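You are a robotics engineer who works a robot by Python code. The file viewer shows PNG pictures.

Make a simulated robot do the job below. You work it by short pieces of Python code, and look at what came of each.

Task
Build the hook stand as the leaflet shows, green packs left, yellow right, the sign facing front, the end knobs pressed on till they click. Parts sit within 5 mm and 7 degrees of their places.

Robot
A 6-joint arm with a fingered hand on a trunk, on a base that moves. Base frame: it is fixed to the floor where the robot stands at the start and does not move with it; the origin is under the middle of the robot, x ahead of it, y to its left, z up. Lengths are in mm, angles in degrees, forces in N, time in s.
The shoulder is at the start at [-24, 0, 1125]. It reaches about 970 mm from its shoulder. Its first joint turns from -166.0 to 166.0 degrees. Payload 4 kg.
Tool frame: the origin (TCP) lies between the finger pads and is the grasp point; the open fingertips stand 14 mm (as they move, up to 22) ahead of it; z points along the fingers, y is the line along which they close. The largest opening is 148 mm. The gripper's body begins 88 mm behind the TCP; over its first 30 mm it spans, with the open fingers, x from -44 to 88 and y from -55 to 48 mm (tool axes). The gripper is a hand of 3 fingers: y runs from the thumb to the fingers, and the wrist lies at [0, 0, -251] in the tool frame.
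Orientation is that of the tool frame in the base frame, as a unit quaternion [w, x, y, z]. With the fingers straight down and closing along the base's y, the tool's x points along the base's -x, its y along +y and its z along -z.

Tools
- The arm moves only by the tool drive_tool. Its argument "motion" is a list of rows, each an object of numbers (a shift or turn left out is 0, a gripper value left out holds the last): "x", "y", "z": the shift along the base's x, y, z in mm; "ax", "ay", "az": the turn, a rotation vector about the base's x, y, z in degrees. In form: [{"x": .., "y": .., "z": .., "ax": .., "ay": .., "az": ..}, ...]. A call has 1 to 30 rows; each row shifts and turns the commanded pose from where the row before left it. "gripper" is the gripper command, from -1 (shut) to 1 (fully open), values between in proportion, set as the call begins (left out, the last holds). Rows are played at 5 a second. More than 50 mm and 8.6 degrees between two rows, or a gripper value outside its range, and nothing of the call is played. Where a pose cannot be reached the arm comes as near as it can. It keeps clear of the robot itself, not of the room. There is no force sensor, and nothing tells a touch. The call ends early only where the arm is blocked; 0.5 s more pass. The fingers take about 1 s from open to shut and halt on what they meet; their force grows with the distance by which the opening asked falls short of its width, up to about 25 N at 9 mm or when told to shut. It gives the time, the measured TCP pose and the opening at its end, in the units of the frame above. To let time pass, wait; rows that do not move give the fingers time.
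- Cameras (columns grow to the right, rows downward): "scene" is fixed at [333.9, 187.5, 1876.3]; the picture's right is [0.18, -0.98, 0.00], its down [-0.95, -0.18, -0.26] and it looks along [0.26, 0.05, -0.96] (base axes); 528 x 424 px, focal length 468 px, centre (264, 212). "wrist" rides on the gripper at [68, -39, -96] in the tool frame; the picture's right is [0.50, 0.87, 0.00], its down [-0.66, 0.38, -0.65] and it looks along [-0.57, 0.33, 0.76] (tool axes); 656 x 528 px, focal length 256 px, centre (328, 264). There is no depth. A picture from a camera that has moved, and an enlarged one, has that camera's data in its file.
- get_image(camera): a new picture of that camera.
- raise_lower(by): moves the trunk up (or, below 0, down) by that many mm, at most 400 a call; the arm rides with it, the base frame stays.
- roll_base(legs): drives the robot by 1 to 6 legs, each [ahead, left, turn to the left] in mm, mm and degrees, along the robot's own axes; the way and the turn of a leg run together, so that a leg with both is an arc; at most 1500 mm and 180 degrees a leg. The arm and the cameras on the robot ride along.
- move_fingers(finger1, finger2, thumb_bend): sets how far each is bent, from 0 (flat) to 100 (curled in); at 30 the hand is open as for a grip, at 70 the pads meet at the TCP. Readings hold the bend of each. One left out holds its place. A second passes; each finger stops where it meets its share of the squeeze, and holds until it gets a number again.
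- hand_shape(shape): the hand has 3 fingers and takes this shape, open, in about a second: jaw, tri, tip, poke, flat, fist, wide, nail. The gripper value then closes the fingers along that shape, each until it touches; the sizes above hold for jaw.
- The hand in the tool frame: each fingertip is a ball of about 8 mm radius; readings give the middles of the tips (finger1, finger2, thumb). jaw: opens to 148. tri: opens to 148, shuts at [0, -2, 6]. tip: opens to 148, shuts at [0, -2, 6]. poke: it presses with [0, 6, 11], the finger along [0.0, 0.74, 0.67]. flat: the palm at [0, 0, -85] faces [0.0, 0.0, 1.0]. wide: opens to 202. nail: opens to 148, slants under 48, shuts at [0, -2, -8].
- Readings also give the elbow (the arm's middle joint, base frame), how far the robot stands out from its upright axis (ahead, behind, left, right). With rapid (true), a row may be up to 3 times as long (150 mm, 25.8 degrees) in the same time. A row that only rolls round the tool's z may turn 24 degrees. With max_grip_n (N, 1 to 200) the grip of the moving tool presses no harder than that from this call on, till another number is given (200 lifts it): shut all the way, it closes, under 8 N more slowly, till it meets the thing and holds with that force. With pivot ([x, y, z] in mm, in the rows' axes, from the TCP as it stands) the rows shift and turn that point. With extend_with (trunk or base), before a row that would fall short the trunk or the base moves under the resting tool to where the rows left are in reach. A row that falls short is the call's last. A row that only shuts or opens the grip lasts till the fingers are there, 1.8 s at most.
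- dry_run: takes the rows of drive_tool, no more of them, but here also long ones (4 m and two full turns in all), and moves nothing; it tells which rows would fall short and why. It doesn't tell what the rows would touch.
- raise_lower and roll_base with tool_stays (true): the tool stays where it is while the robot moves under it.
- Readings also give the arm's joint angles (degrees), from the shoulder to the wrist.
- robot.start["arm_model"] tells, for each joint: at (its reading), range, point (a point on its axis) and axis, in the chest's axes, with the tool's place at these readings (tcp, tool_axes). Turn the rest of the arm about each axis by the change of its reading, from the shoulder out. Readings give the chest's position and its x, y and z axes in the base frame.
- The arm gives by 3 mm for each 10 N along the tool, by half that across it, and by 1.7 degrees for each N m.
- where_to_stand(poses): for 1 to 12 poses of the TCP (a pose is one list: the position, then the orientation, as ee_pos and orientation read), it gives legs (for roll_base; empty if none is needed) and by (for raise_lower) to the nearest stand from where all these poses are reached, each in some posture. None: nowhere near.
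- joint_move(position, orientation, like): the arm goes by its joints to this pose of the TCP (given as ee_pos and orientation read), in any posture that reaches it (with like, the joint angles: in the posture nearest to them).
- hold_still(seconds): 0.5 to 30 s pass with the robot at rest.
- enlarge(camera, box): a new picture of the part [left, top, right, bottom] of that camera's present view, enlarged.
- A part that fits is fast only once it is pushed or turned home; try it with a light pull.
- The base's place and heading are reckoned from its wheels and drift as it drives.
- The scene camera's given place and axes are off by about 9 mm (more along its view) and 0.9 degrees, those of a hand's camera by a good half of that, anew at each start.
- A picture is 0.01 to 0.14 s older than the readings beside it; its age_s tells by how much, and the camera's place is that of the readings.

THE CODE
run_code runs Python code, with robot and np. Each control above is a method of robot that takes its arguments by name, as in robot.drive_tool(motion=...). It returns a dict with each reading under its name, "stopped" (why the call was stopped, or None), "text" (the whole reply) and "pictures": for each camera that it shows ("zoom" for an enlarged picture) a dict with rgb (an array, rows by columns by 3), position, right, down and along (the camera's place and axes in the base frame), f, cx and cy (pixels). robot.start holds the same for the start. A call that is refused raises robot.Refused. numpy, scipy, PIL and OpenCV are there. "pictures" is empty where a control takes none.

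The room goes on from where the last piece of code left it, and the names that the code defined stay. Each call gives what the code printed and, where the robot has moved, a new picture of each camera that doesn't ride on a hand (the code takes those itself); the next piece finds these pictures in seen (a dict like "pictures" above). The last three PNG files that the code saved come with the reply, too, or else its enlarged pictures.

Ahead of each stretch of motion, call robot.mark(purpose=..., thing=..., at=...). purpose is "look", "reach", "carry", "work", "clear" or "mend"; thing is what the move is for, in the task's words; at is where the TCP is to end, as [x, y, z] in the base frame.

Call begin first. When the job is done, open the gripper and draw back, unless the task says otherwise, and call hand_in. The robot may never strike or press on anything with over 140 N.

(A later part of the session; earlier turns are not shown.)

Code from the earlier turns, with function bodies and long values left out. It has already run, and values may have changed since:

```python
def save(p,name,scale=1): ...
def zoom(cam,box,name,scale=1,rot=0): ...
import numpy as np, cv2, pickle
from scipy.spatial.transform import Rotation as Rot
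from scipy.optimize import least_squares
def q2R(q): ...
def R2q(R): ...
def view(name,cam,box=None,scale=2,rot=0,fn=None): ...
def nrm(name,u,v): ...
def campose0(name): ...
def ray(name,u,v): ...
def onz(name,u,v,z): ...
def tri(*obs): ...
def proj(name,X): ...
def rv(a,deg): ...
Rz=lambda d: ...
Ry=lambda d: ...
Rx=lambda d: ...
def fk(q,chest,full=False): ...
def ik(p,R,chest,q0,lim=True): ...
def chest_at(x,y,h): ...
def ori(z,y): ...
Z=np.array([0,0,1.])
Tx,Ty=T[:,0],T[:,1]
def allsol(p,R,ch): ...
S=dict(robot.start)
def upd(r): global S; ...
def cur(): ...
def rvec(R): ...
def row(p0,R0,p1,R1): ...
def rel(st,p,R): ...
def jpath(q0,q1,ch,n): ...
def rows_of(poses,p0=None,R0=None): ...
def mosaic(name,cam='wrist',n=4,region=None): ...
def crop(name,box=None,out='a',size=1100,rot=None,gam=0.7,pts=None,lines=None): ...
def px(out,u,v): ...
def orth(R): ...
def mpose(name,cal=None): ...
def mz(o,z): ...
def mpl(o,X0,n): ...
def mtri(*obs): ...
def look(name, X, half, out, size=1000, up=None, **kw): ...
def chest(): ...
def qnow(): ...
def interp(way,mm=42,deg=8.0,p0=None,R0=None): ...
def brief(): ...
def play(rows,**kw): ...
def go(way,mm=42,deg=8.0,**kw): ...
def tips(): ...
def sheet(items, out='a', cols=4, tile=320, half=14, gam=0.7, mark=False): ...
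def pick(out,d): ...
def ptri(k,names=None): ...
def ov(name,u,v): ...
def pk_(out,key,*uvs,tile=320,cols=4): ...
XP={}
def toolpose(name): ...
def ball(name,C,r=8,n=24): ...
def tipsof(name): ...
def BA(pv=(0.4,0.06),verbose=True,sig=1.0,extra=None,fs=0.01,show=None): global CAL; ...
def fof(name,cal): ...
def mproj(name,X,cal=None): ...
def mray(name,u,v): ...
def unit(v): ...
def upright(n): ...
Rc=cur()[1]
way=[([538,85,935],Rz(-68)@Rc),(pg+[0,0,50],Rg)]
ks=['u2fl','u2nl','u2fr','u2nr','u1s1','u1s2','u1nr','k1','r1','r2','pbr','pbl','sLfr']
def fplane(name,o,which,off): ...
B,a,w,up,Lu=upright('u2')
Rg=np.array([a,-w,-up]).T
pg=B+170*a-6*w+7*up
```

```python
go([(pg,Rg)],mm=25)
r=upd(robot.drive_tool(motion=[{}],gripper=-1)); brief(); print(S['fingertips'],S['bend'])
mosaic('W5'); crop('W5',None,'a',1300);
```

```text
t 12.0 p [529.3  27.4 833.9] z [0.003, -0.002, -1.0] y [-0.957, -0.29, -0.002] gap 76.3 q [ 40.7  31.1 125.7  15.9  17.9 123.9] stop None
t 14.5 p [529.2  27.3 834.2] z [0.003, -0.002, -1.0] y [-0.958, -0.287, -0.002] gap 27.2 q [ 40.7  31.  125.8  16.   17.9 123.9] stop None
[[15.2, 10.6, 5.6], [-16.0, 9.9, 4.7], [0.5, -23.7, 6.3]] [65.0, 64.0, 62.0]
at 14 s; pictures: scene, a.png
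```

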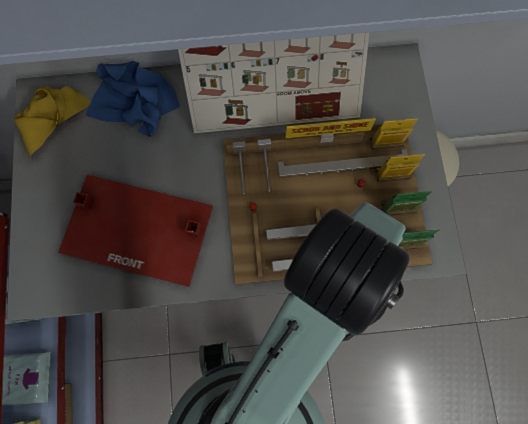

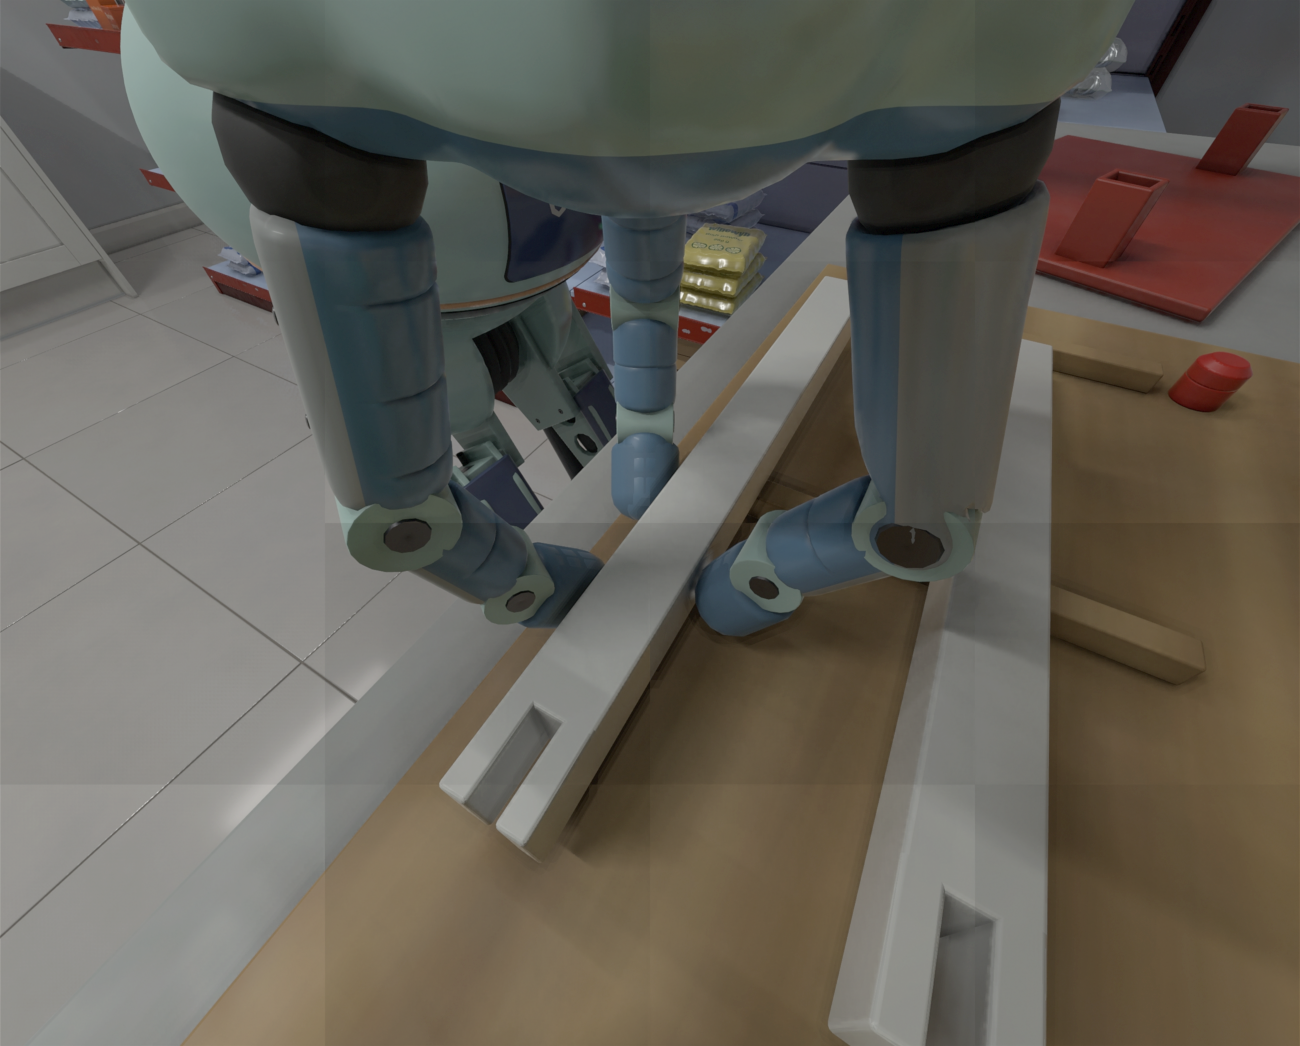

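```python
sR=np.mean([XP['sR'+k] for k in ['bl','br','fr','fl']],0); sL=np.mean([XP['sL'+k] for k in ['bl','br','fr','fl']],0)
d=sL-sR; print(sR,sL,np.linalg.norm(d),np.degrees(np.arctan2(-d[0],d[1])))
P=Rz(np.degrees(np.arctan2(-d[0],d[1]))); Px,Py=P[:,0],P[:,1]
Rp=ori(Py,Px)
ph=np.r_[sL[:2],851+30+170]+6.7*Px-6.5*Py
ch=chest(); q0=qnow(); print(fk(q0,ch)[0],cur()[0])
def jblend(pa,Ra,qa,pb,Rb,qb,ch,n,pfun=None):
    # wrist joints go linearly, the arm joints keep the TCP on a given path
    out=[];q=qa.copy(); ea=Ra@fk(qa,ch)[1].T; eb=Rb@fk(qb,ch)[1].T
    for t in np.linspace(0,1,n+1)[1:]:
        pt=pfun(t) if pfun else pa+(pb-pa)*t; w3=qa[3:]+(qb[3:]-qa[3:])*t
        s=least_squares(lambda x: fk(np.r_[x,w3],ch)[0]-pt,q[:3]); q=np.r_[s.x,w3]
        R=fk(q,ch)[1]; R=Rot.from_rotvec(np.radians((1-t)*rvec(ea)+t*rvec(eb))).as_matrix()@R
        out.append((pt,R,q.copy()))
    return out
pa=cur()[0]+[0,0,70]; Ra=cur()[1]
qa,_=ik(pa,Ra,ch,q0); qb,e=ik(ph,Rp,ch,np.array([-14,45,114,-57,-81,101.])); print(qa,qb,e)
def pf(t): return pa+(ph-pa)*np.array([t,t**1.3,1-(1-t)**2.5])+np.array([40,0,25])*np.sin(np.pi*t)
path=jblend(pa,Ra,qa,ph,Rp,qb,ch,26,pf)
for p,R,q in path[::2]+path[-1:]: print(p.round(),'end',(p-170*R[:,0]).round(),'top',(p+70*R[:,0]).round(),'wrist',(p-251*R[:,2]).round(),q.round())
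poses=interp([(pa,Ra)],mm=24)+[(p,R) for p,R,q in path]
rows=rows_of(poses); print(len(rows),max(np.linalg.norm([r['x'],r['y'],r['z']]) for r in rows),max(np.linalg.norm([r['ax'],r['ay'],r['az']]) for r in rows))
print(robot.dry_run(motion=rows)['text'])
```

```text
[535.44 388.68 850.3 ] [551.1  658.53 850.47] 270.30497238727224 -3.3224465619097754
[528.8   29.37 834.7 ] [529.2  27.3 834.2]
[ 41.85  20.99 125.82  10.84  27.7  128.45] [-12.51  36.55 118.68 -59.48 -79.54 104.03] 3.595093471822542e-13
[535.  36. 921.] end [471. 193. 907.] top [562. -28. 927.] wrist [ 518.   51. 1171.] [ 40.  17. 129.   8.  24. 128.]
[547.  65. 952.] end [454. 202. 913.] top [585.   9. 968.] wrist [ 493.   97. 1195.] [ 34.   9. 135.   3.  15. 126.]
[557. 101. 979.] end [444. 211. 917.] top [ 604.   55. 1005.] wrist [ 465.  137. 1210.] [ 29.   2. 141.  -3.   7. 124.]
[ 567.  141. 1003.] end [442. 220. 919.] top [ 618.  108. 1037.] wrist [ 439.  167. 1217.] [ 23.  -3. 146.  -8.  -1. 122.]
[ 574.  185. 1022.] end [448. 234. 920.] top [ 626.  164. 1065.] wrist [ 418.  189. 1218.] [ 19.  -6. 149. -14.  -9. 120.]
[ 580.  231. 1038.] end [459. 253. 921.] top [ 630.  223. 1087.] wrist [ 404.  206. 1215.] [ 14.  -8. 152. -19. -18. 118.]
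[ 583.  281. 1050.] end [473. 278. 921.] top [ 629.  282. 1103.] wrist [ 398.  220. 1208.] [ 10.  -7. 153. -24. -26. 116.]
[ 584.  333. 1058.] end [489. 312. 919.] top [ 624.  341. 1115.] wrist [ 401.  234. 1199.] [  7.  -4. 153. -30. -34. 114.]
[ 583.  387. 1063.] end [504. 354. 916.] top [ 616.  400. 1123.] wrist [ 412.  249. 1185.] [  4.  -0. 151. -35. -42. 112.]
[ 580.  443. 1064.] end [518. 404. 910.] top [ 605.  458. 1128.] wrist [ 431.  269. 1167.] [  0.   6. 148. -41. -51. 111.]
[ 575.  500. 1063.] end [531. 463. 903.] top [ 593.  516. 1129.] wrist [ 456.  294. 1143.] [ -3.  13. 143. -46. -59. 109.]
[ 568.  560. 1059.] end [542. 531. 894.] top [ 579.  571. 1127.] wrist [ 487.  328. 1112.] [ -7.  22. 135. -51. -67. 107.]
[ 561.  621. 1054.] end [552. 609. 885.] top [ 565.  625. 1124.] wrist [ 523.  373. 1073.] [-10.  31. 125. -57. -75. 105.]
[ 557.  652. 1051.] end [557. 652. 881.] top [ 557.  652. 1121.] wrist [ 543.  401. 1051.] [-13.  37. 119. -59. -80. 104.]
29 31.401059994322456 7.738638408494371
would fall short: row 11, 12, 13, 14, 15, 16, 17, 18, 19, 20, 21, 22, 23, 24, 25, 26, 28 (row 11: joint 3 at its end (1 is at the shoulder); short by 7.0 mm and 2.0 degrees; another posture of the arm reaches the last pose; with extend_with the robot looks for a place from which the rows are in reach)
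fingertips at the last pose, as now bent (base frame): [[568.0, 656.0, 1065.0], [568.0, 656.0, 1034.0], [535.0, 659.0, 1050.0]]
at 14 s; pictures: scene
```

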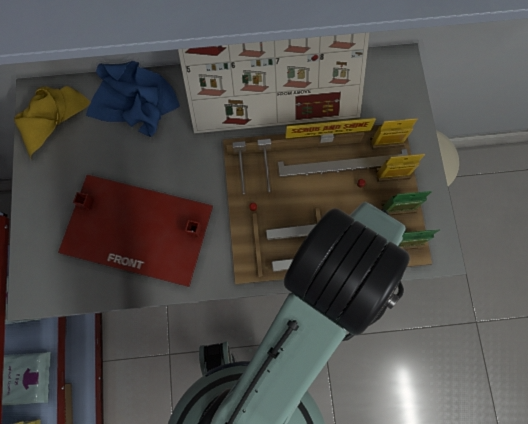

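```python
def jcurve(pa,Ra,qa,pb,Rb,qb,ch,n,bump=None,warp=None):
    out=[]; A=fk(qa,ch);Bb=fk(qb,ch); ea=rvec(Ra@A[1].T); eb=rvec(Rb@Bb[1].T)
    for t in np.linspace(0,1,n+1)[1:]:
        s=np.full(6,t) if warp is None else np.array([t**k if k>0 else 1-(1-t)**(-k) for k in warp])
        q=qa+(qb-qa)*s+(0 if bump is None else np.asarray(bump)*np.sin(np.pi*t))
        p,R=fk(q,ch); p=p+(1-t)*(pa-A[0])+t*(pb-Bb[0]); R=Rot.from_rotvec(np.radians((1-t)*ea+t*eb)).as_matrix()@R
        out.append((p,R,q))
    return out
def chk(rows):
    print(len(rows),'rows; max',round(max(np.linalg.norm([r.get(k,0) for k in 'xyz']) for r in rows),1),round(max(np.linalg.norm([r.get(k,0) for k in ['ax','ay','az']]) for r in rows),1))
    print(robot.dry_run(motion=rows[:30])['text'])
path=jcurve(pa,Ra,qa,ph,Rp,qb,ch,26,bump=[0,-4,10,0,0,0])
for p,R,q in path[::2]+path[-1:]: print(p.round(),'u',round(p@Tx),'end',(p-170*R[:,0]).round(),'top',(p+70*R[:,0]).round(),'wrist',(p-251*R[:,2]).round(),q.round())
poses=interp([(pa,Ra)],mm=24)+[(p,R) for p,R,q in path]
rows=rows_of(poses); chk(rows)
```

```text
[539.  31. 900.] u 526 end [475. 188. 890.] top [565. -34. 903.] wrist [ 530.   42. 1150.] [ 40.  21. 127.   8.  24. 128.]
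[561.  44. 893.] u 551 end [470. 185. 866.] top [599. -14. 904.] wrist [ 531.   71. 1140.] [ 36.  21. 129.   3.  15. 126.]
[587.  65. 889.] u 582 end [473. 184. 846.] top [634.  17. 907.] wrist [ 531.   99. 1132.] [ 31.  22. 130.  -3.   7. 124.]
[615.  97. 889.] u 618 end [484. 187. 830.] top [669.  59. 913.] wrist [ 530.  126. 1123.] [ 27.  22. 131.  -8.  -1. 122.]
[643. 138. 892.] u 656 end [503. 199. 817.] top [700. 113. 923.] wrist [ 529.  153. 1116.] [ 23.  23. 132. -14.  -9. 120.]
[667. 189. 899.] u 693 end [527. 220. 808.] top [725. 176. 936.] wrist [ 529.  179. 1108.] [ 19.  24. 133. -19. -18. 118.]
[686. 248. 909.] u 728 end [554. 253. 803.] top [741. 247. 953.] wrist [ 530.  205. 1101.] [ 15.  25. 132. -24. -26. 116.]
[697. 315. 923.] u 757 end [580. 297. 802.] top [745. 322. 973.] wrist [ 533.  231. 1094.] [ 10.  26. 131. -30. -34. 114.]
[698. 384. 941.] u 777 end [601. 351. 805.] top [737. 398. 997.] wrist [ 536.  259. 1086.] [  6.  28. 130. -35. -42. 112.]
[686. 455. 963.] u 786 end [614. 415. 814.] top [ 716.  471. 1024.] wrist [ 539.  288. 1079.] [  2.  29. 128. -41. -51. 111.]
[663. 521. 986.] u 782 end [616. 484. 828.] top [ 683.  537. 1052.] wrist [ 542.  318. 1071.] [ -2.  31. 126. -46. -59. 109.]
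[ 628.  581. 1012.] u 765 end [603. 554. 846.] top [ 638.  593. 1080.] wrist [ 544.  350. 1063.] [ -6.  33. 123. -51. -67. 107.]
[ 583.  631. 1038.] u 736 end [576. 621. 869.] top [ 586.  636. 1108.] wrist [ 544.  384. 1055.] [-10.  35. 120. -57. -75. 105.]
[ 557.  652. 1051.] u 717 end [557. 652. 881.] top [ 557.  652. 1121.] wrist [ 543.  401. 1051.] [-13.  37. 119. -59. -80. 104.]
29 rows; max 37.5 7.1
every row is in reach
fingertips at the last pose, as now bent (base frame): [[568.0, 656.0, 1066.0], [568.0, 656.0, 1035.0], [535.0, 659.0, 1051.0]]
at 14 s; pictures: scene
```

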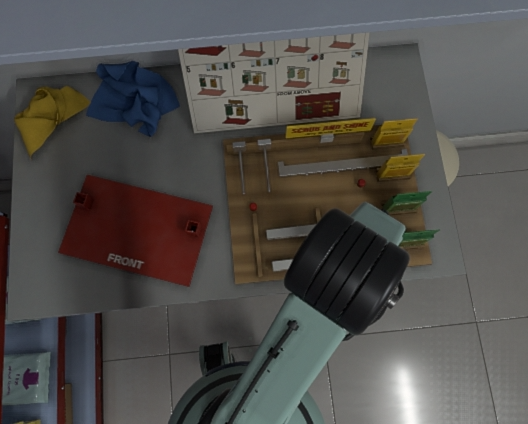

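```python
path=jcurve(pa,Ra,qa,ph,Rp,qb,ch,26,bump=[0,-21,16,0,0,0],warp=[1,1.1,1,1,1,1])
for p,R,q in path[::2]+path[-1:]: print(p.round(),'u',round(p@Tx),'end',(p-170*R[:,0]).round(),'top',(p+70*R[:,0]).round(),'wrist',(p-251*R[:,2]).round(),q.round())
poses=interp([(pa,Ra)],mm=24)+[(p,R) for p,R,q in path]
rows=rows_of(poses); chk(rows)
```

```text
[541.  31. 913.] u 528 end [477. 188. 900.] top [567. -33. 918.] wrist [ 526.   45. 1163.] [ 40.  19. 127.   8.  24. 128.]
[566.  45. 931.] u 556 end [476. 185. 895.] top [603. -12. 946.] wrist [ 518.   78. 1175.] [ 36.  15. 131.   3.  15. 126.]
[593.  68. 951.] u 588 end [483. 184. 892.] top [638.  21. 976.] wrist [ 509.  109. 1185.] [ 31.  12. 134.  -3.   7. 124.]
[620. 101. 973.] u 623 end [499. 189. 892.] top [ 670.   65. 1006.] wrist [ 500.  136. 1191.] [ 27.   9. 136.  -8.  -1. 122.]
[645. 143. 994.] u 659 end [520. 201. 894.] top [ 696.  119. 1035.] wrist [ 494.  161. 1194.] [ 23.   7. 138. -14.  -9. 120.]
[ 667.  194. 1014.] u 694 end [547. 223. 898.] top [ 716.  182. 1062.] wrist [ 491.  184. 1193.] [ 19.   7. 138. -19. -18. 118.]
[ 683.  252. 1032.] u 726 end [574. 257. 902.] top [ 727.  251. 1086.] wrist [ 492.  206. 1189.] [ 15.   7. 138. -24. -26. 116.]
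[ 691.  317. 1047.] u 752 end [600. 301. 905.] top [ 729.  323. 1106.] wrist [ 497.  230. 1181.] [ 10.   9. 137. -30. -34. 114.]
[ 690.  385. 1058.] u 770 end [619. 356. 906.] top [ 720.  397. 1121.] wrist [ 507.  255. 1169.] [  6.  12. 135. -35. -42. 112.]
[ 680.  453. 1064.] u 779 end [630. 419. 905.] top [ 700.  467. 1130.] wrist [ 518.  283. 1152.] [  2.  16. 133. -41. -51. 111.]
[ 658.  519. 1065.] u 776 end [628. 487. 901.] top [ 670.  533. 1133.] wrist [ 529.  313. 1129.] [ -2.  21. 129. -46. -59. 109.]
[ 625.  579. 1062.] u 762 end [611. 556. 894.] top [ 631.  589. 1131.] wrist [ 538.  347. 1101.] [ -6.  27. 125. -51. -67. 107.]
[ 582.  630. 1055.] u 735 end [579. 622. 886.] top [ 583.  634. 1125.] wrist [ 543.  383. 1069.] [-10.  33. 121. -57. -75. 105.]
[ 557.  652. 1051.] u 717 end [557. 652. 881.] top [ 557.  652. 1121.] wrist [ 543.  401. 1051.] [-13.  37. 119. -59. -80. 104.]
29 rows; max 34.9 7.1
every row is in reach
fingertips at the last pose, as now bent (base frame): [[568.0, 656.0, 1066.0], [568.0, 656.0, 1035.0], [535.0, 659.0, 1051.0]]
at 14 s; pictures: scene
```

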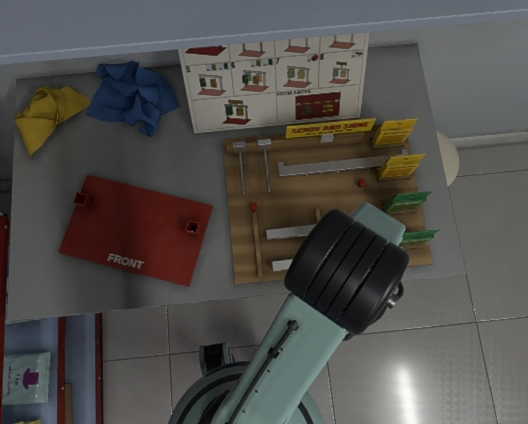

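```python
robot.mark(purpose='carry',thing='upright',at=[557,652,980])
r=play(rows[:3]); print(S['fingertips'])
mosaic('W6'); crop('W6',None,'a',1300);
```

```text
t 15.6 p [529.4  27.  903.7] z [0.004, -0.005, -1.0] y [-0.958, -0.287, -0.002] gap 24.2 q [ 41.5  20.7 126.   10.5  27.6 129. ] stop None
[[5.1, 8.8, 1.6], [-5.2, 9.0, 1.1], [-0.4, -21.0, 5.2]]
at 16 s; pictures: scene, a.png
```

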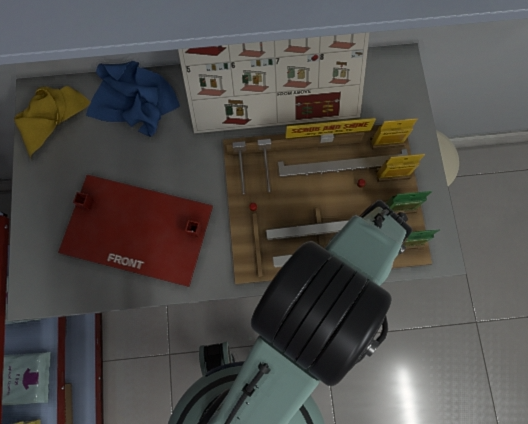

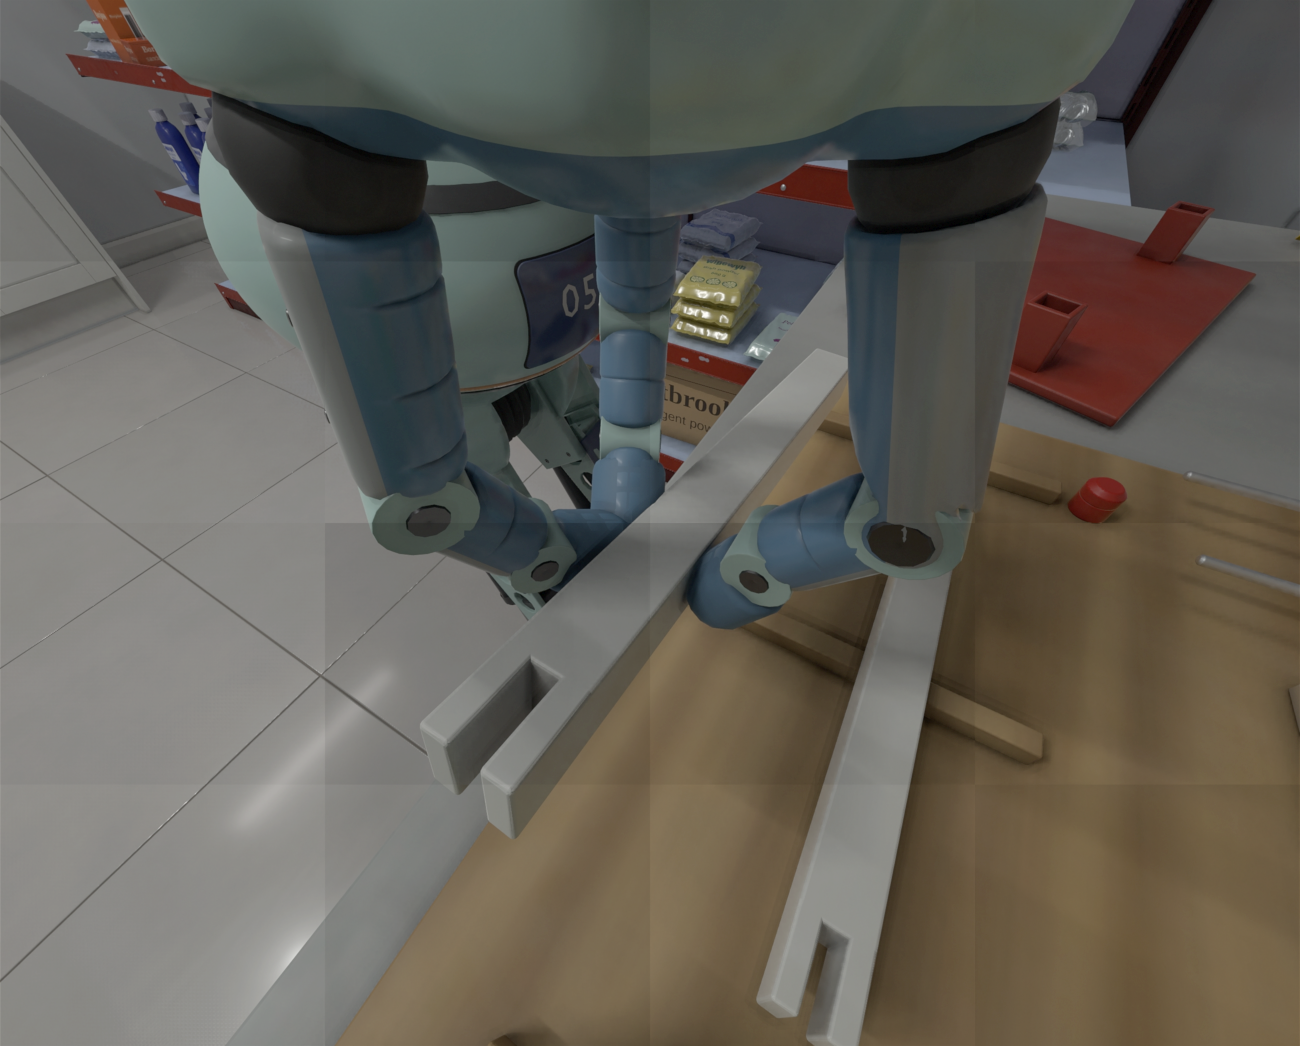

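```python
def pnp(obs,X0,R0,verbose=True):
    # obs: list of (model point, (view,u,v))
    def f(x):
        R=Rot.from_rotvec(x[3:]).as_matrix()@R0
        return np.concatenate([mproj(o[0],X0+x[:3]+R@np.asarray(m,float))-o[1:] for m,o in obs])
    s=least_squares(f,np.zeros(6),x_scale=[1,1,1,.01,.01,.01]); x=s.x
    if verbose: print('res',s.fun.round(1))
    return X0+x[:3],Rot.from_rotvec(x[3:]).as_matrix()@R0
def boxl(X,R,lo,hi):
    c=[[lo[0],hi[0]],[lo[1],hi[1]],[lo[2],hi[2]]]; L=[]
    for ax in range(3):
        o=[i for i in range(3) if i!=ax]
        for i in (0,1):
            for j in (0,1):
                A=np.zeros(3);A[o[0]]=c[o[0]][i];A[o[1]]=c[o[1]][j];Bq=A.copy();A[ax]=c[ax][0];Bq[ax]=c[ax][1]; L.append((X+R@A,X+R@Bq))
    return L
def uplines(X,R): return boxl(X,R,[0,-10,-10],[240,10,10])+boxl(X,R,[220,-3.7,-10],[240,3.7,10])
Ru0=np.array([a,w,up]).T
o6=[([240,-10,10],ov('W6',419,724)),([240,-3.7,10],ov('W6',447,738)),([240,3.7,10],ov('W6',481,768)),([240,10,10],ov('W6',509,786)),([240,10,-10],ov('W6',514,837)),([240,-3.7,-10],ov('W6',459,793)),([220,-3.7,10],ov('W6',531,657)),([220,3.7,10],ov('W6',564,678)),([0,-10,10],ov('W6',817,349))]
Xu,Ru=pnp(o6,B+[0,0,60],Ru0); print(Xu,Ru)
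p,R=toolpose('W6'); print('in tool: grip point along',(p-Xu)@Ru[:,0],R.T@(Xu+170*Ru[:,0]-p),R.T@Ru, np.degrees(np.arcsin(Ru[2,0])))
crop('W6',[700,300,1900,1500],'a',1200,lines=uplines(Xu,Ru));
```

```text
res [-1.4  8.5  0.1 -5.3  0.7  3.1 -4.  -7.5 -3.  -0.6 -1.5  0.9  2.9 -0.   7.3  2.2 -0.6 -1.3]
[489.89 190.27 863.83] [[ 0.26  0.96 -0.02]
 [-0.94  0.26  0.21]
 [ 0.21 -0.04  0.98]]
in tool: grip point along 172.50445825165184 [-1.51 -5.84  4.56] [[ 0.98  0.03 -0.2 ]
 [ 0.02 -1.   -0.04]
 [-0.2   0.04 -0.98]] 11.989414138398438
at 16 s; pictures: a.png
```

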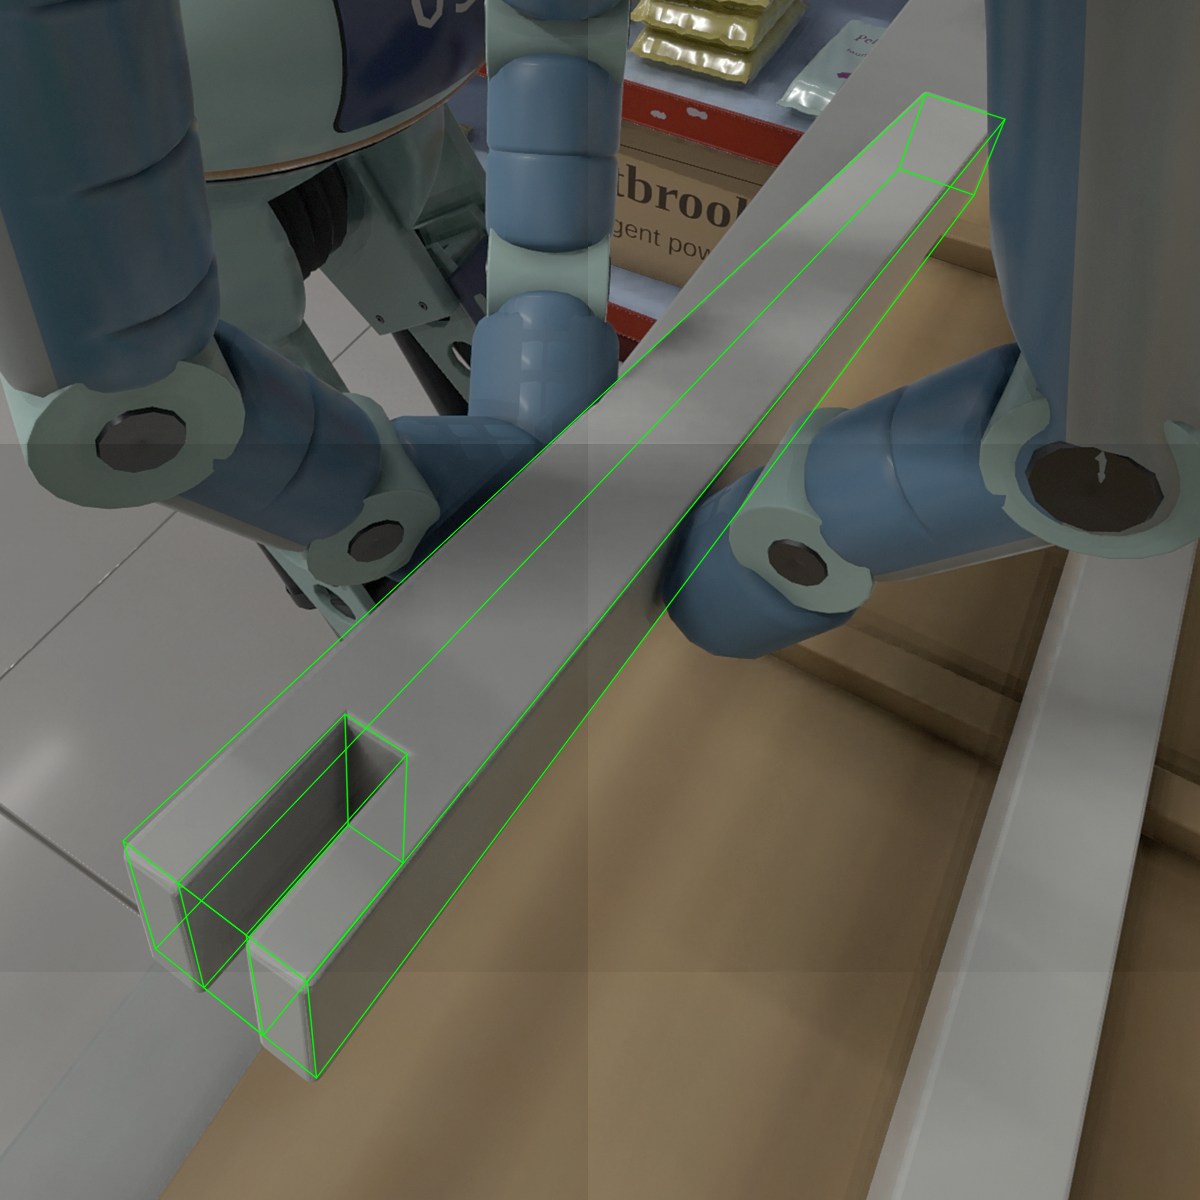

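```python
def inhand(name,X,Ro): p,R=toolpose(name); return R.T@(X-p),R.T@Ro
Hx,HR=inhand('W6',Xu,Ru); print(Hx)
# target: upright axes a=Z, w=-Px, up=-Py
Rut=np.array([Z,-Px,-Py]).T; print(np.linalg.det(Rut))
Rp=Rut@HR.T; ph=np.r_[sL[:2],851+45]-Rp@Hx; print(ph,Rp)
pa,Ra=cur(); ch=chest(); qa,_=ik(pa,Ra,ch,qnow()); qb,e=ik(ph,Rp,ch,qb); print(qa,qb,e)
path=jcurve(pa,Ra,qa,ph,Rp,qb,ch,27,bump=[0,-19,13,0,0,0],warp=[1,1.3,1,1,1,1])
for p,R,q in path[::2]: print(p.round(),'u',round(p@Tx),'end',(p+R@Hx).round(),'end25',(p+R@[-156,0,78]).round(),'wrist',(p-251*R[:,2]).round(),q.round())
rows=rows_of([(p,R) for p,R,q in path]); chk(rows)
```

```text
[-167.98   -8.92   38.88]
1.0
[ 556.83  654.28 1068.5 ] [[-0.01  1.    0.02]
 [ 0.2  -0.02  0.98]
 [ 0.98  0.02 -0.2 ]]
[ 41.79  21.05 125.84  10.61  27.51 128.71] [-13.04  27.93 117.67 -68.03 -64.72 113.66] 2.2737367544323206e-13
[542.  30. 914.] u 529 end [490. 187. 863.] end25 [488. 170. 824.] wrist [ 528.   45. 1164.] [ 40.  19. 127.   8.  24. 128.]
[569.  43. 935.] u 558 end [496. 182. 863.] end25 [502. 162. 827.] wrist [ 524.   76. 1180.] [ 36.  15. 129.   2.  17. 127.]
[597.  64. 959.] u 591 end [509. 181. 867.] end25 [523. 160. 833.] wrist [ 518.  105. 1193.] [ 32.  11. 131.  -4.  10. 126.]
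[625.  94. 983.] u 627 end [529. 186. 873.] end25 [550. 166. 843.] wrist [ 512.  132. 1204.] [ 28.   8. 133. -10.   4. 125.]
[ 651.  133. 1007.] u 663 end [553. 200. 882.] end25 [581. 183. 855.] wrist [ 508.  157. 1211.] [ 24.   6. 134. -16.  -3. 124.]
[ 673.  180. 1029.] u 697 end [579. 223. 891.] end25 [613. 212. 869.] wrist [ 505.  181. 1215.] [ 19.   5. 135. -21. -10. 123.]
[ 690.  235. 1049.] u 728 end [605. 257. 900.] end25 [642. 253. 882.] wrist [ 505.  204. 1216.] [ 15.   5. 135. -27. -17. 121.]
[ 699.  295. 1065.] u 754 end [627. 301. 908.] end25 [666. 304. 894.] wrist [ 509.  227. 1213.] [ 11.   6. 134. -33. -24. 120.]
[ 700.  360. 1077.] u 773 end [642. 353. 914.] end25 [681. 365. 904.] wrist [ 516.  251. 1207.] [  7.   7. 133. -39. -31. 119.]
[ 692.  426. 1084.] u 783 end [649. 413. 917.] end25 [685. 432. 910.] wrist [ 524.  278. 1198.] [  3.  10. 131. -45. -37. 118.]
[ 673.  491. 1086.] u 784 end [645. 477. 917.] end25 [676. 503. 912.] wrist [ 534.  307. 1184.] [ -1.  14. 128. -51. -44. 117.]
[ 644.  553. 1084.] u 773 end [627. 541. 912.] end25 [653. 574. 911.] wrist [ 543.  338. 1166.] [ -5.  18. 125. -56. -51. 116.]
[ 605.  608. 1077.] u 751 end [596. 603. 905.] end25 [614. 641. 906.] wrist [ 550.  373. 1144.] [ -9.  23. 121. -62. -58. 115.]
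[ 557.  654. 1069.] u 717 end [551. 659. 896.] end25 [561. 699. 900.] wrist [ 552.  408. 1119.] [-13.  28. 118. -68. -65. 114.]
27 rows; max 34.1 6.7
every row is in reach
fingertips at the last pose, as now bent (base frame): [[565.0, 657.0, 1074.0], [566.0, 655.0, 1064.0], [536.0, 660.0, 1067.0]]
at 16 s; pictures: scene
```

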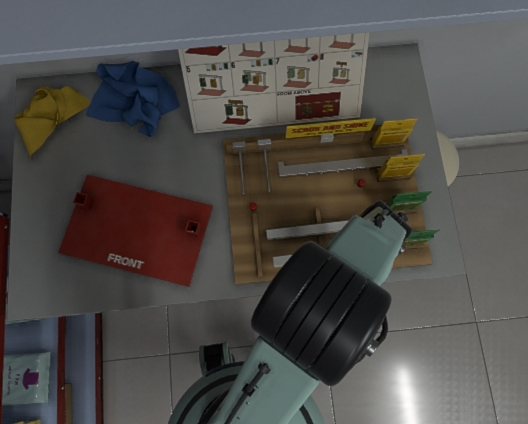

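```python
pa2=pa+[0,0,40]; qa,_=ik(pa2,Ra,ch,qa)
path=jcurve(pa2,Ra,qa,ph,Rp,qb,ch,26,bump=[0,-15,11,0,0,0],warp=[1,1.3,1,1,1,1])
poses=[(pa+[0,0,20],Ra),(pa2,Ra)]+[(p,R) for p,R,q in path]
rows=rows_of(poses); chk(rows)
print(min((p+R@Hx)[2] for p,R,q in path))
r=play(rows[:14]); print(S['fingertips'],path[11][2])
mosaic('W7'); crop('W7',None,'a',1300);
```

```text
28 rows; max 36.6 6.9
every row is in reach
fingertips at the last pose, as now bent (base frame): [[566.0, 656.0, 1074.0], [566.0, 654.0, 1064.0], [536.0, 660.0, 1067.0]]
889.3511227322659
t 18.8 p [ 694.1  211.7 1046.3] z [0.707, 0.059, -0.704] y [-0.023, -0.994, -0.107] gap 24.4 q [ 16.4   5.  132.4 -26.9 -11.  123.3] stop None
[[5.1, 8.8, 1.6], [-5.4, 9.7, 1.6], [-0.4, -21.0, 5.2]] [ 16.76   5.32 132.5  -26.6  -11.74 122.56]
at 19 s; pictures: scene, a.png
```

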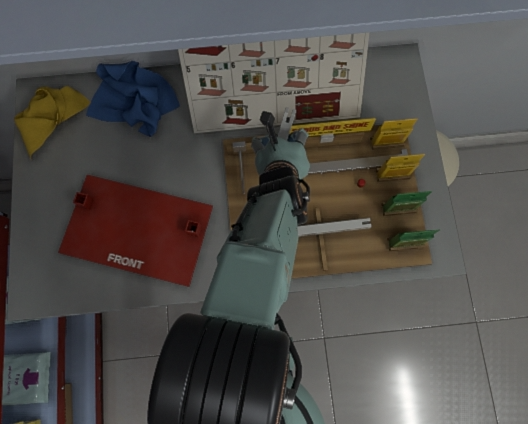

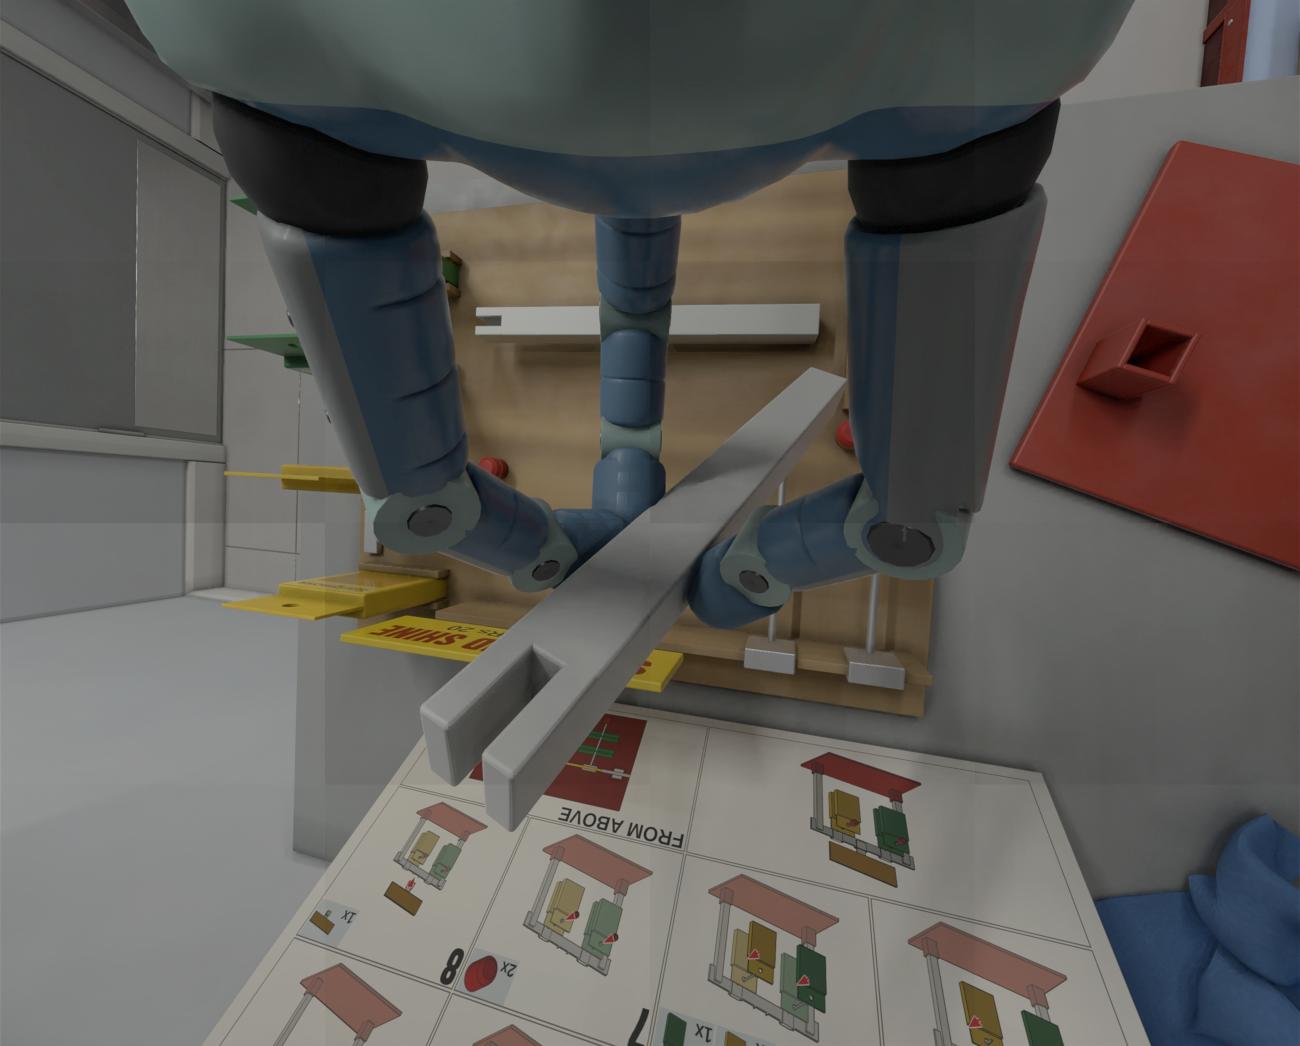

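```python
ks=['u1fl','u1nl','u1s1','u1fr','sRbl','pbr','pfr','k2']
sheet([(k,'W7',XP[k]+([-10,-10,0] if k=='sRbl' else 0),22) for k in ks],'b',half=18,mark=True,gam=0.55)
r=play(rows[14:]); print(S['fingertips'])
mosaic('W8'); crop('W8',None,'a',1300);
```

```text
t 22.2 p [ 556.7  655.3 1067.4] z [0.021, 0.978, -0.206] y [1.0, -0.017, 0.021] gap 24.3 q [-13.5  27.7 117.6 -67.7 -64.1 113.8] stop None
[[5.1, 8.8, 1.6], [-5.4, 9.7, 1.6], [-0.4, -21.0, 5.2]]
at 22 s; pictures: scene, b.png, a.png
```

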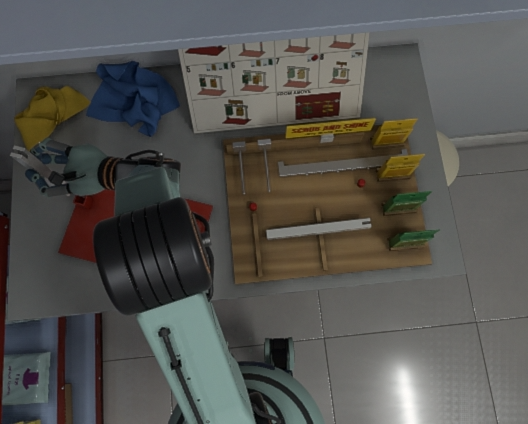

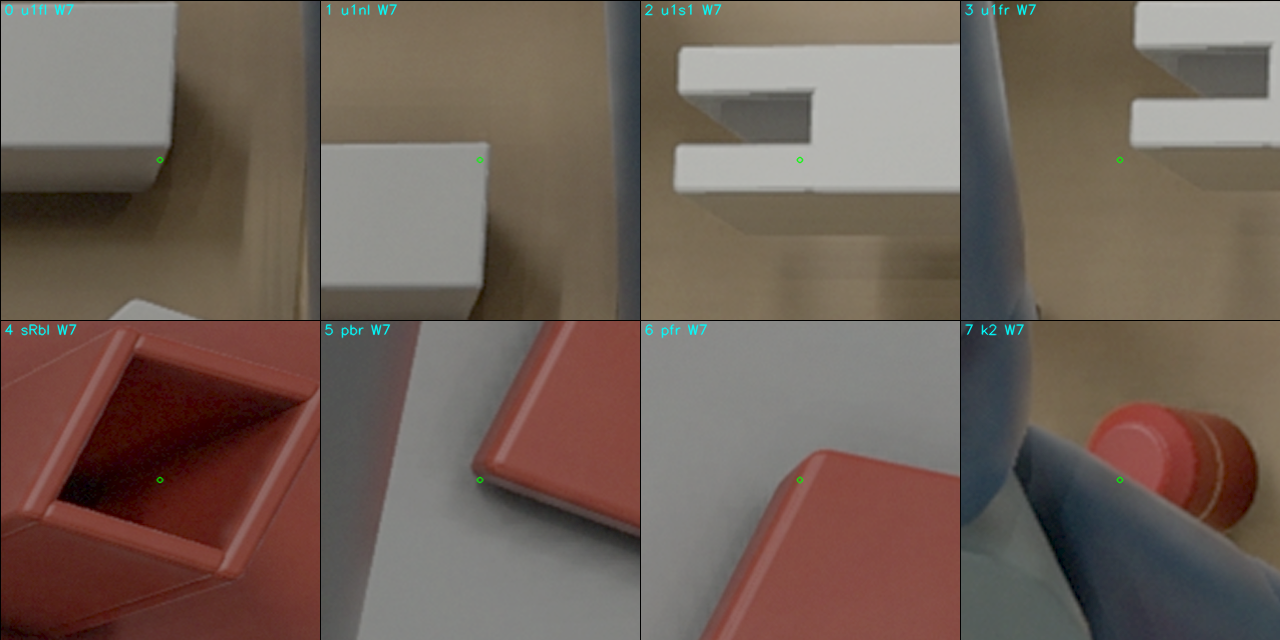

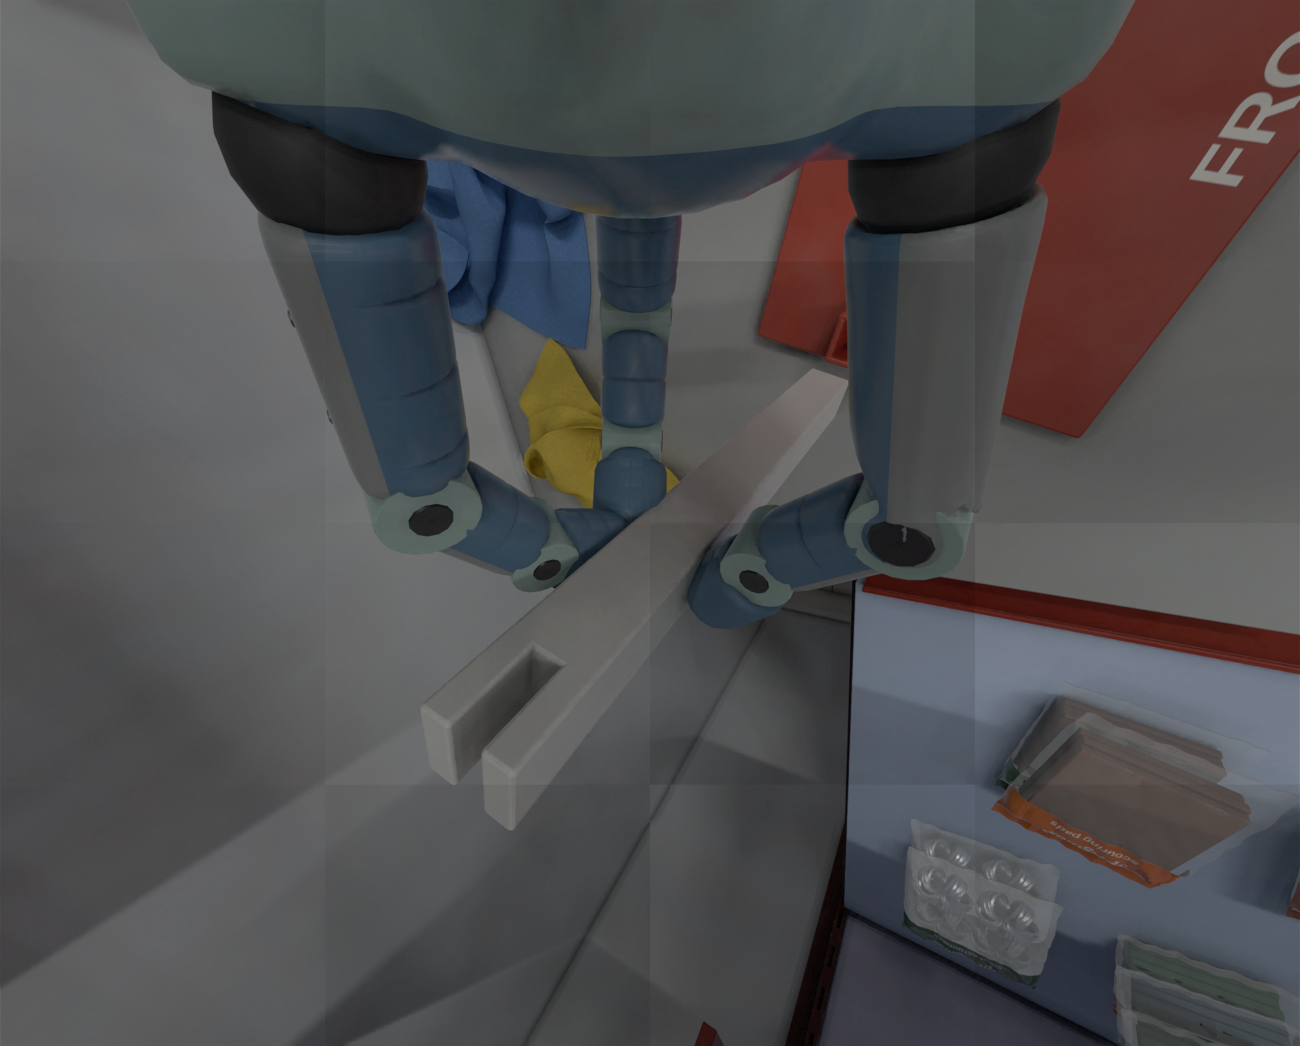

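```python
pk_('b','u1fl',(171,146)); pk_('b','u1nl',(489,143)); pk_('b','u1s1',(811,144)); pk_('b','u1s2',(815,89)); pk_('b','u1fr',(1131,146)); pk_('b','u1nr',(680,47))
pk_('b','sRfr',(136,356)); pk_('b','sRfl',(307,401)); pk_('b','sRbl',(223,552)); pk_('b','sRbr',(58,499)); pk_('b','pbr',(477,468)); pk_('b','pfr',(822,453))
ZPRI=[-10,4.0]
BA(show=['s','p','u1'])
mosaic('S8','scene',region=[0,106,132,318])
pfl=mz(ov('W8',1079,435),809)
sheet([('pbl','W8',XP['pbl']),('pfl','W8',pfl),('pfl','S0',pfl),('sL','W8',XP['sLbl']),('sL','W6',sL,25),('sR','W6',sR,25),('pbl','W6',XP['pbl']),('pbr','W6',XP['pbr']),('sL','W5',sL,25),('sR','W5',sR,25),('pbr','W5',XP['pbr']),('k1','W6',XP['k1'])],'a',half=18,mark=True,gam=0.5)
crop('S8',[0,520,440,900],'b',1100,gam=0.6);
crop('W8',[850,400,1850,1450],'c',1300,gam=0.6);
```

```text
cost 58.5 n 146
w [ -1.35  -0.38 -10.17  -0.34   0.38   0.01] sd [0.36 0.64 0.74 0.06 0.06 0.09]
s [  0.48   2.92 -14.78  -0.39   0.13  -0.38] sd [3.53 3.82 1.94 0.2  0.18 0.1 ]
w0 [1.1  1.73 0.15] f [-0.  0.] [0.01 0.01]
W0 [ 0.    0.01  0.36  0.03 -0.05  0.  ]
W1 [-0.13 -0.23  0.63  0.02  0.01 -0.1 ]
W2 [ 0.15 -0.1  -0.28 -0.04  0.01  0.1 ]
W3 [ 0.03  0.23 -0.16  0.01  0.01 -0.02]
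W4 [-0.13  0.17 -0.29 -0.03  0.01 -0.03]
W7 [ 0.08 -0.08 -0.13 -0.02 -0.05  0.06]
u1fl [564.04 221.65 826.45] sd [0.32 0.28 1.27] {'S0': 0.3, 'W0': 0.8, 'W2': 0.8, 'W3': 0.7, 'W1': 1.5, 'W7': 1.0}
u1nl [545.71 215.81 826.28] sd [0.29 0.28 1.26] {'S0': 0.5, 'W0': 0.2, 'W2': 0.5, 'W3': 0.8, 'W1': 0.5, 'W7': 0.2}
u1fr [633.4   -8.17 845.64] sd [0.45 0.56 1.2 ] {'S0': 0.4, 'W0': 0.5, 'W2': 0.3, 'W3': 0.3, 'W7': 0.2}
u1nr [614.7  -13.6  845.66] sd [0.39 0.5  1.16] {'S0': 0.4, 'W0': 0.5, 'W2': 1.0, 'W3': 0.3, 'W4': 0.2, 'W7': 0.6}
u1s1 [621.76   9.27 844.09] sd [0.38 0.47 1.15] {'S0': 0.5, 'W0': 0.6, 'W2': 1.0, 'W3': 0.5, 'W4': 0.9, 'W7': 0.4}
u1s2 [614.53   7.37 844.36] sd [0.38 0.47 1.15] {'S0': 0.3, 'W0': 0.6, 'W2': 0.7, 'W3': 0.2, 'W4': 0.2, 'W7': 0.6}
sRbl [546.33 397.98 849.1 ] sd [0.49 0.62 1.26] {'S0': 0.3, 'W0': 1.6, 'W1': 0.7, 'W2': 2.0, 'W7': 0.4}
sRbr [544.78 377.51 848.93] sd [0.46 0.57 1.26] {'S0': 1.7, 'W0': 1.6, 'W1': 1.0, 'W2': 0.3, 'W7': 0.4}
sRfr [524.01 378.68 849.01] sd [0.45 0.57 1.25] {'S0': 0.7, 'W0': 2.3, 'W1': 0.9, 'W2': 1.3, 'W7': 0.7}
sRfl [524.85 399.13 848.89] sd [0.48 0.62 1.25] {'S0': 0.4, 'W0': 1.4, 'W1': 1.4, 'W2': 1.2, 'W7': 0.9}
sLbl [561.73 668.5  847.23] sd [0.99 1.64 1.7 ] {'S0': 0.2, 'W1': 0.7}
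sLbr [560.21 646.63 849.69] sd [0.95 1.55 1.66] {'S0': 0.1, 'W1': 0.2}
sLfr [539.83 648.23 849.34] sd [0.93 1.55 1.66] {'S0': 0.1, 'W1': 0.3}
sLfl [540.58 669.13 847.47] sd [0.96 1.64 1.67] {'S0': 0.0, 'W1': 0.0}
pbr [602.7  360.26 807.78] sd [0.52 0.53 1.29] {'S0': 0.3, 'W1': 1.6, 'W2': 0.8, 'W4': 1.5, 'W7': 4.3}
pfr [404.87 371.82 807.88] sd [0.53 0.66 1.29] {'S0': 0.9, 'W0': 0.6, 'W1': 1.8, 'W7': 0.8}
pbl [620.78 677.53 808.69] sd [1.07 1.67 1.54] {'S0': 0.3, 'W1': 0.7, 'W4': 0.9}
at 22 s; pictures: a.png, b.png, c.png
```

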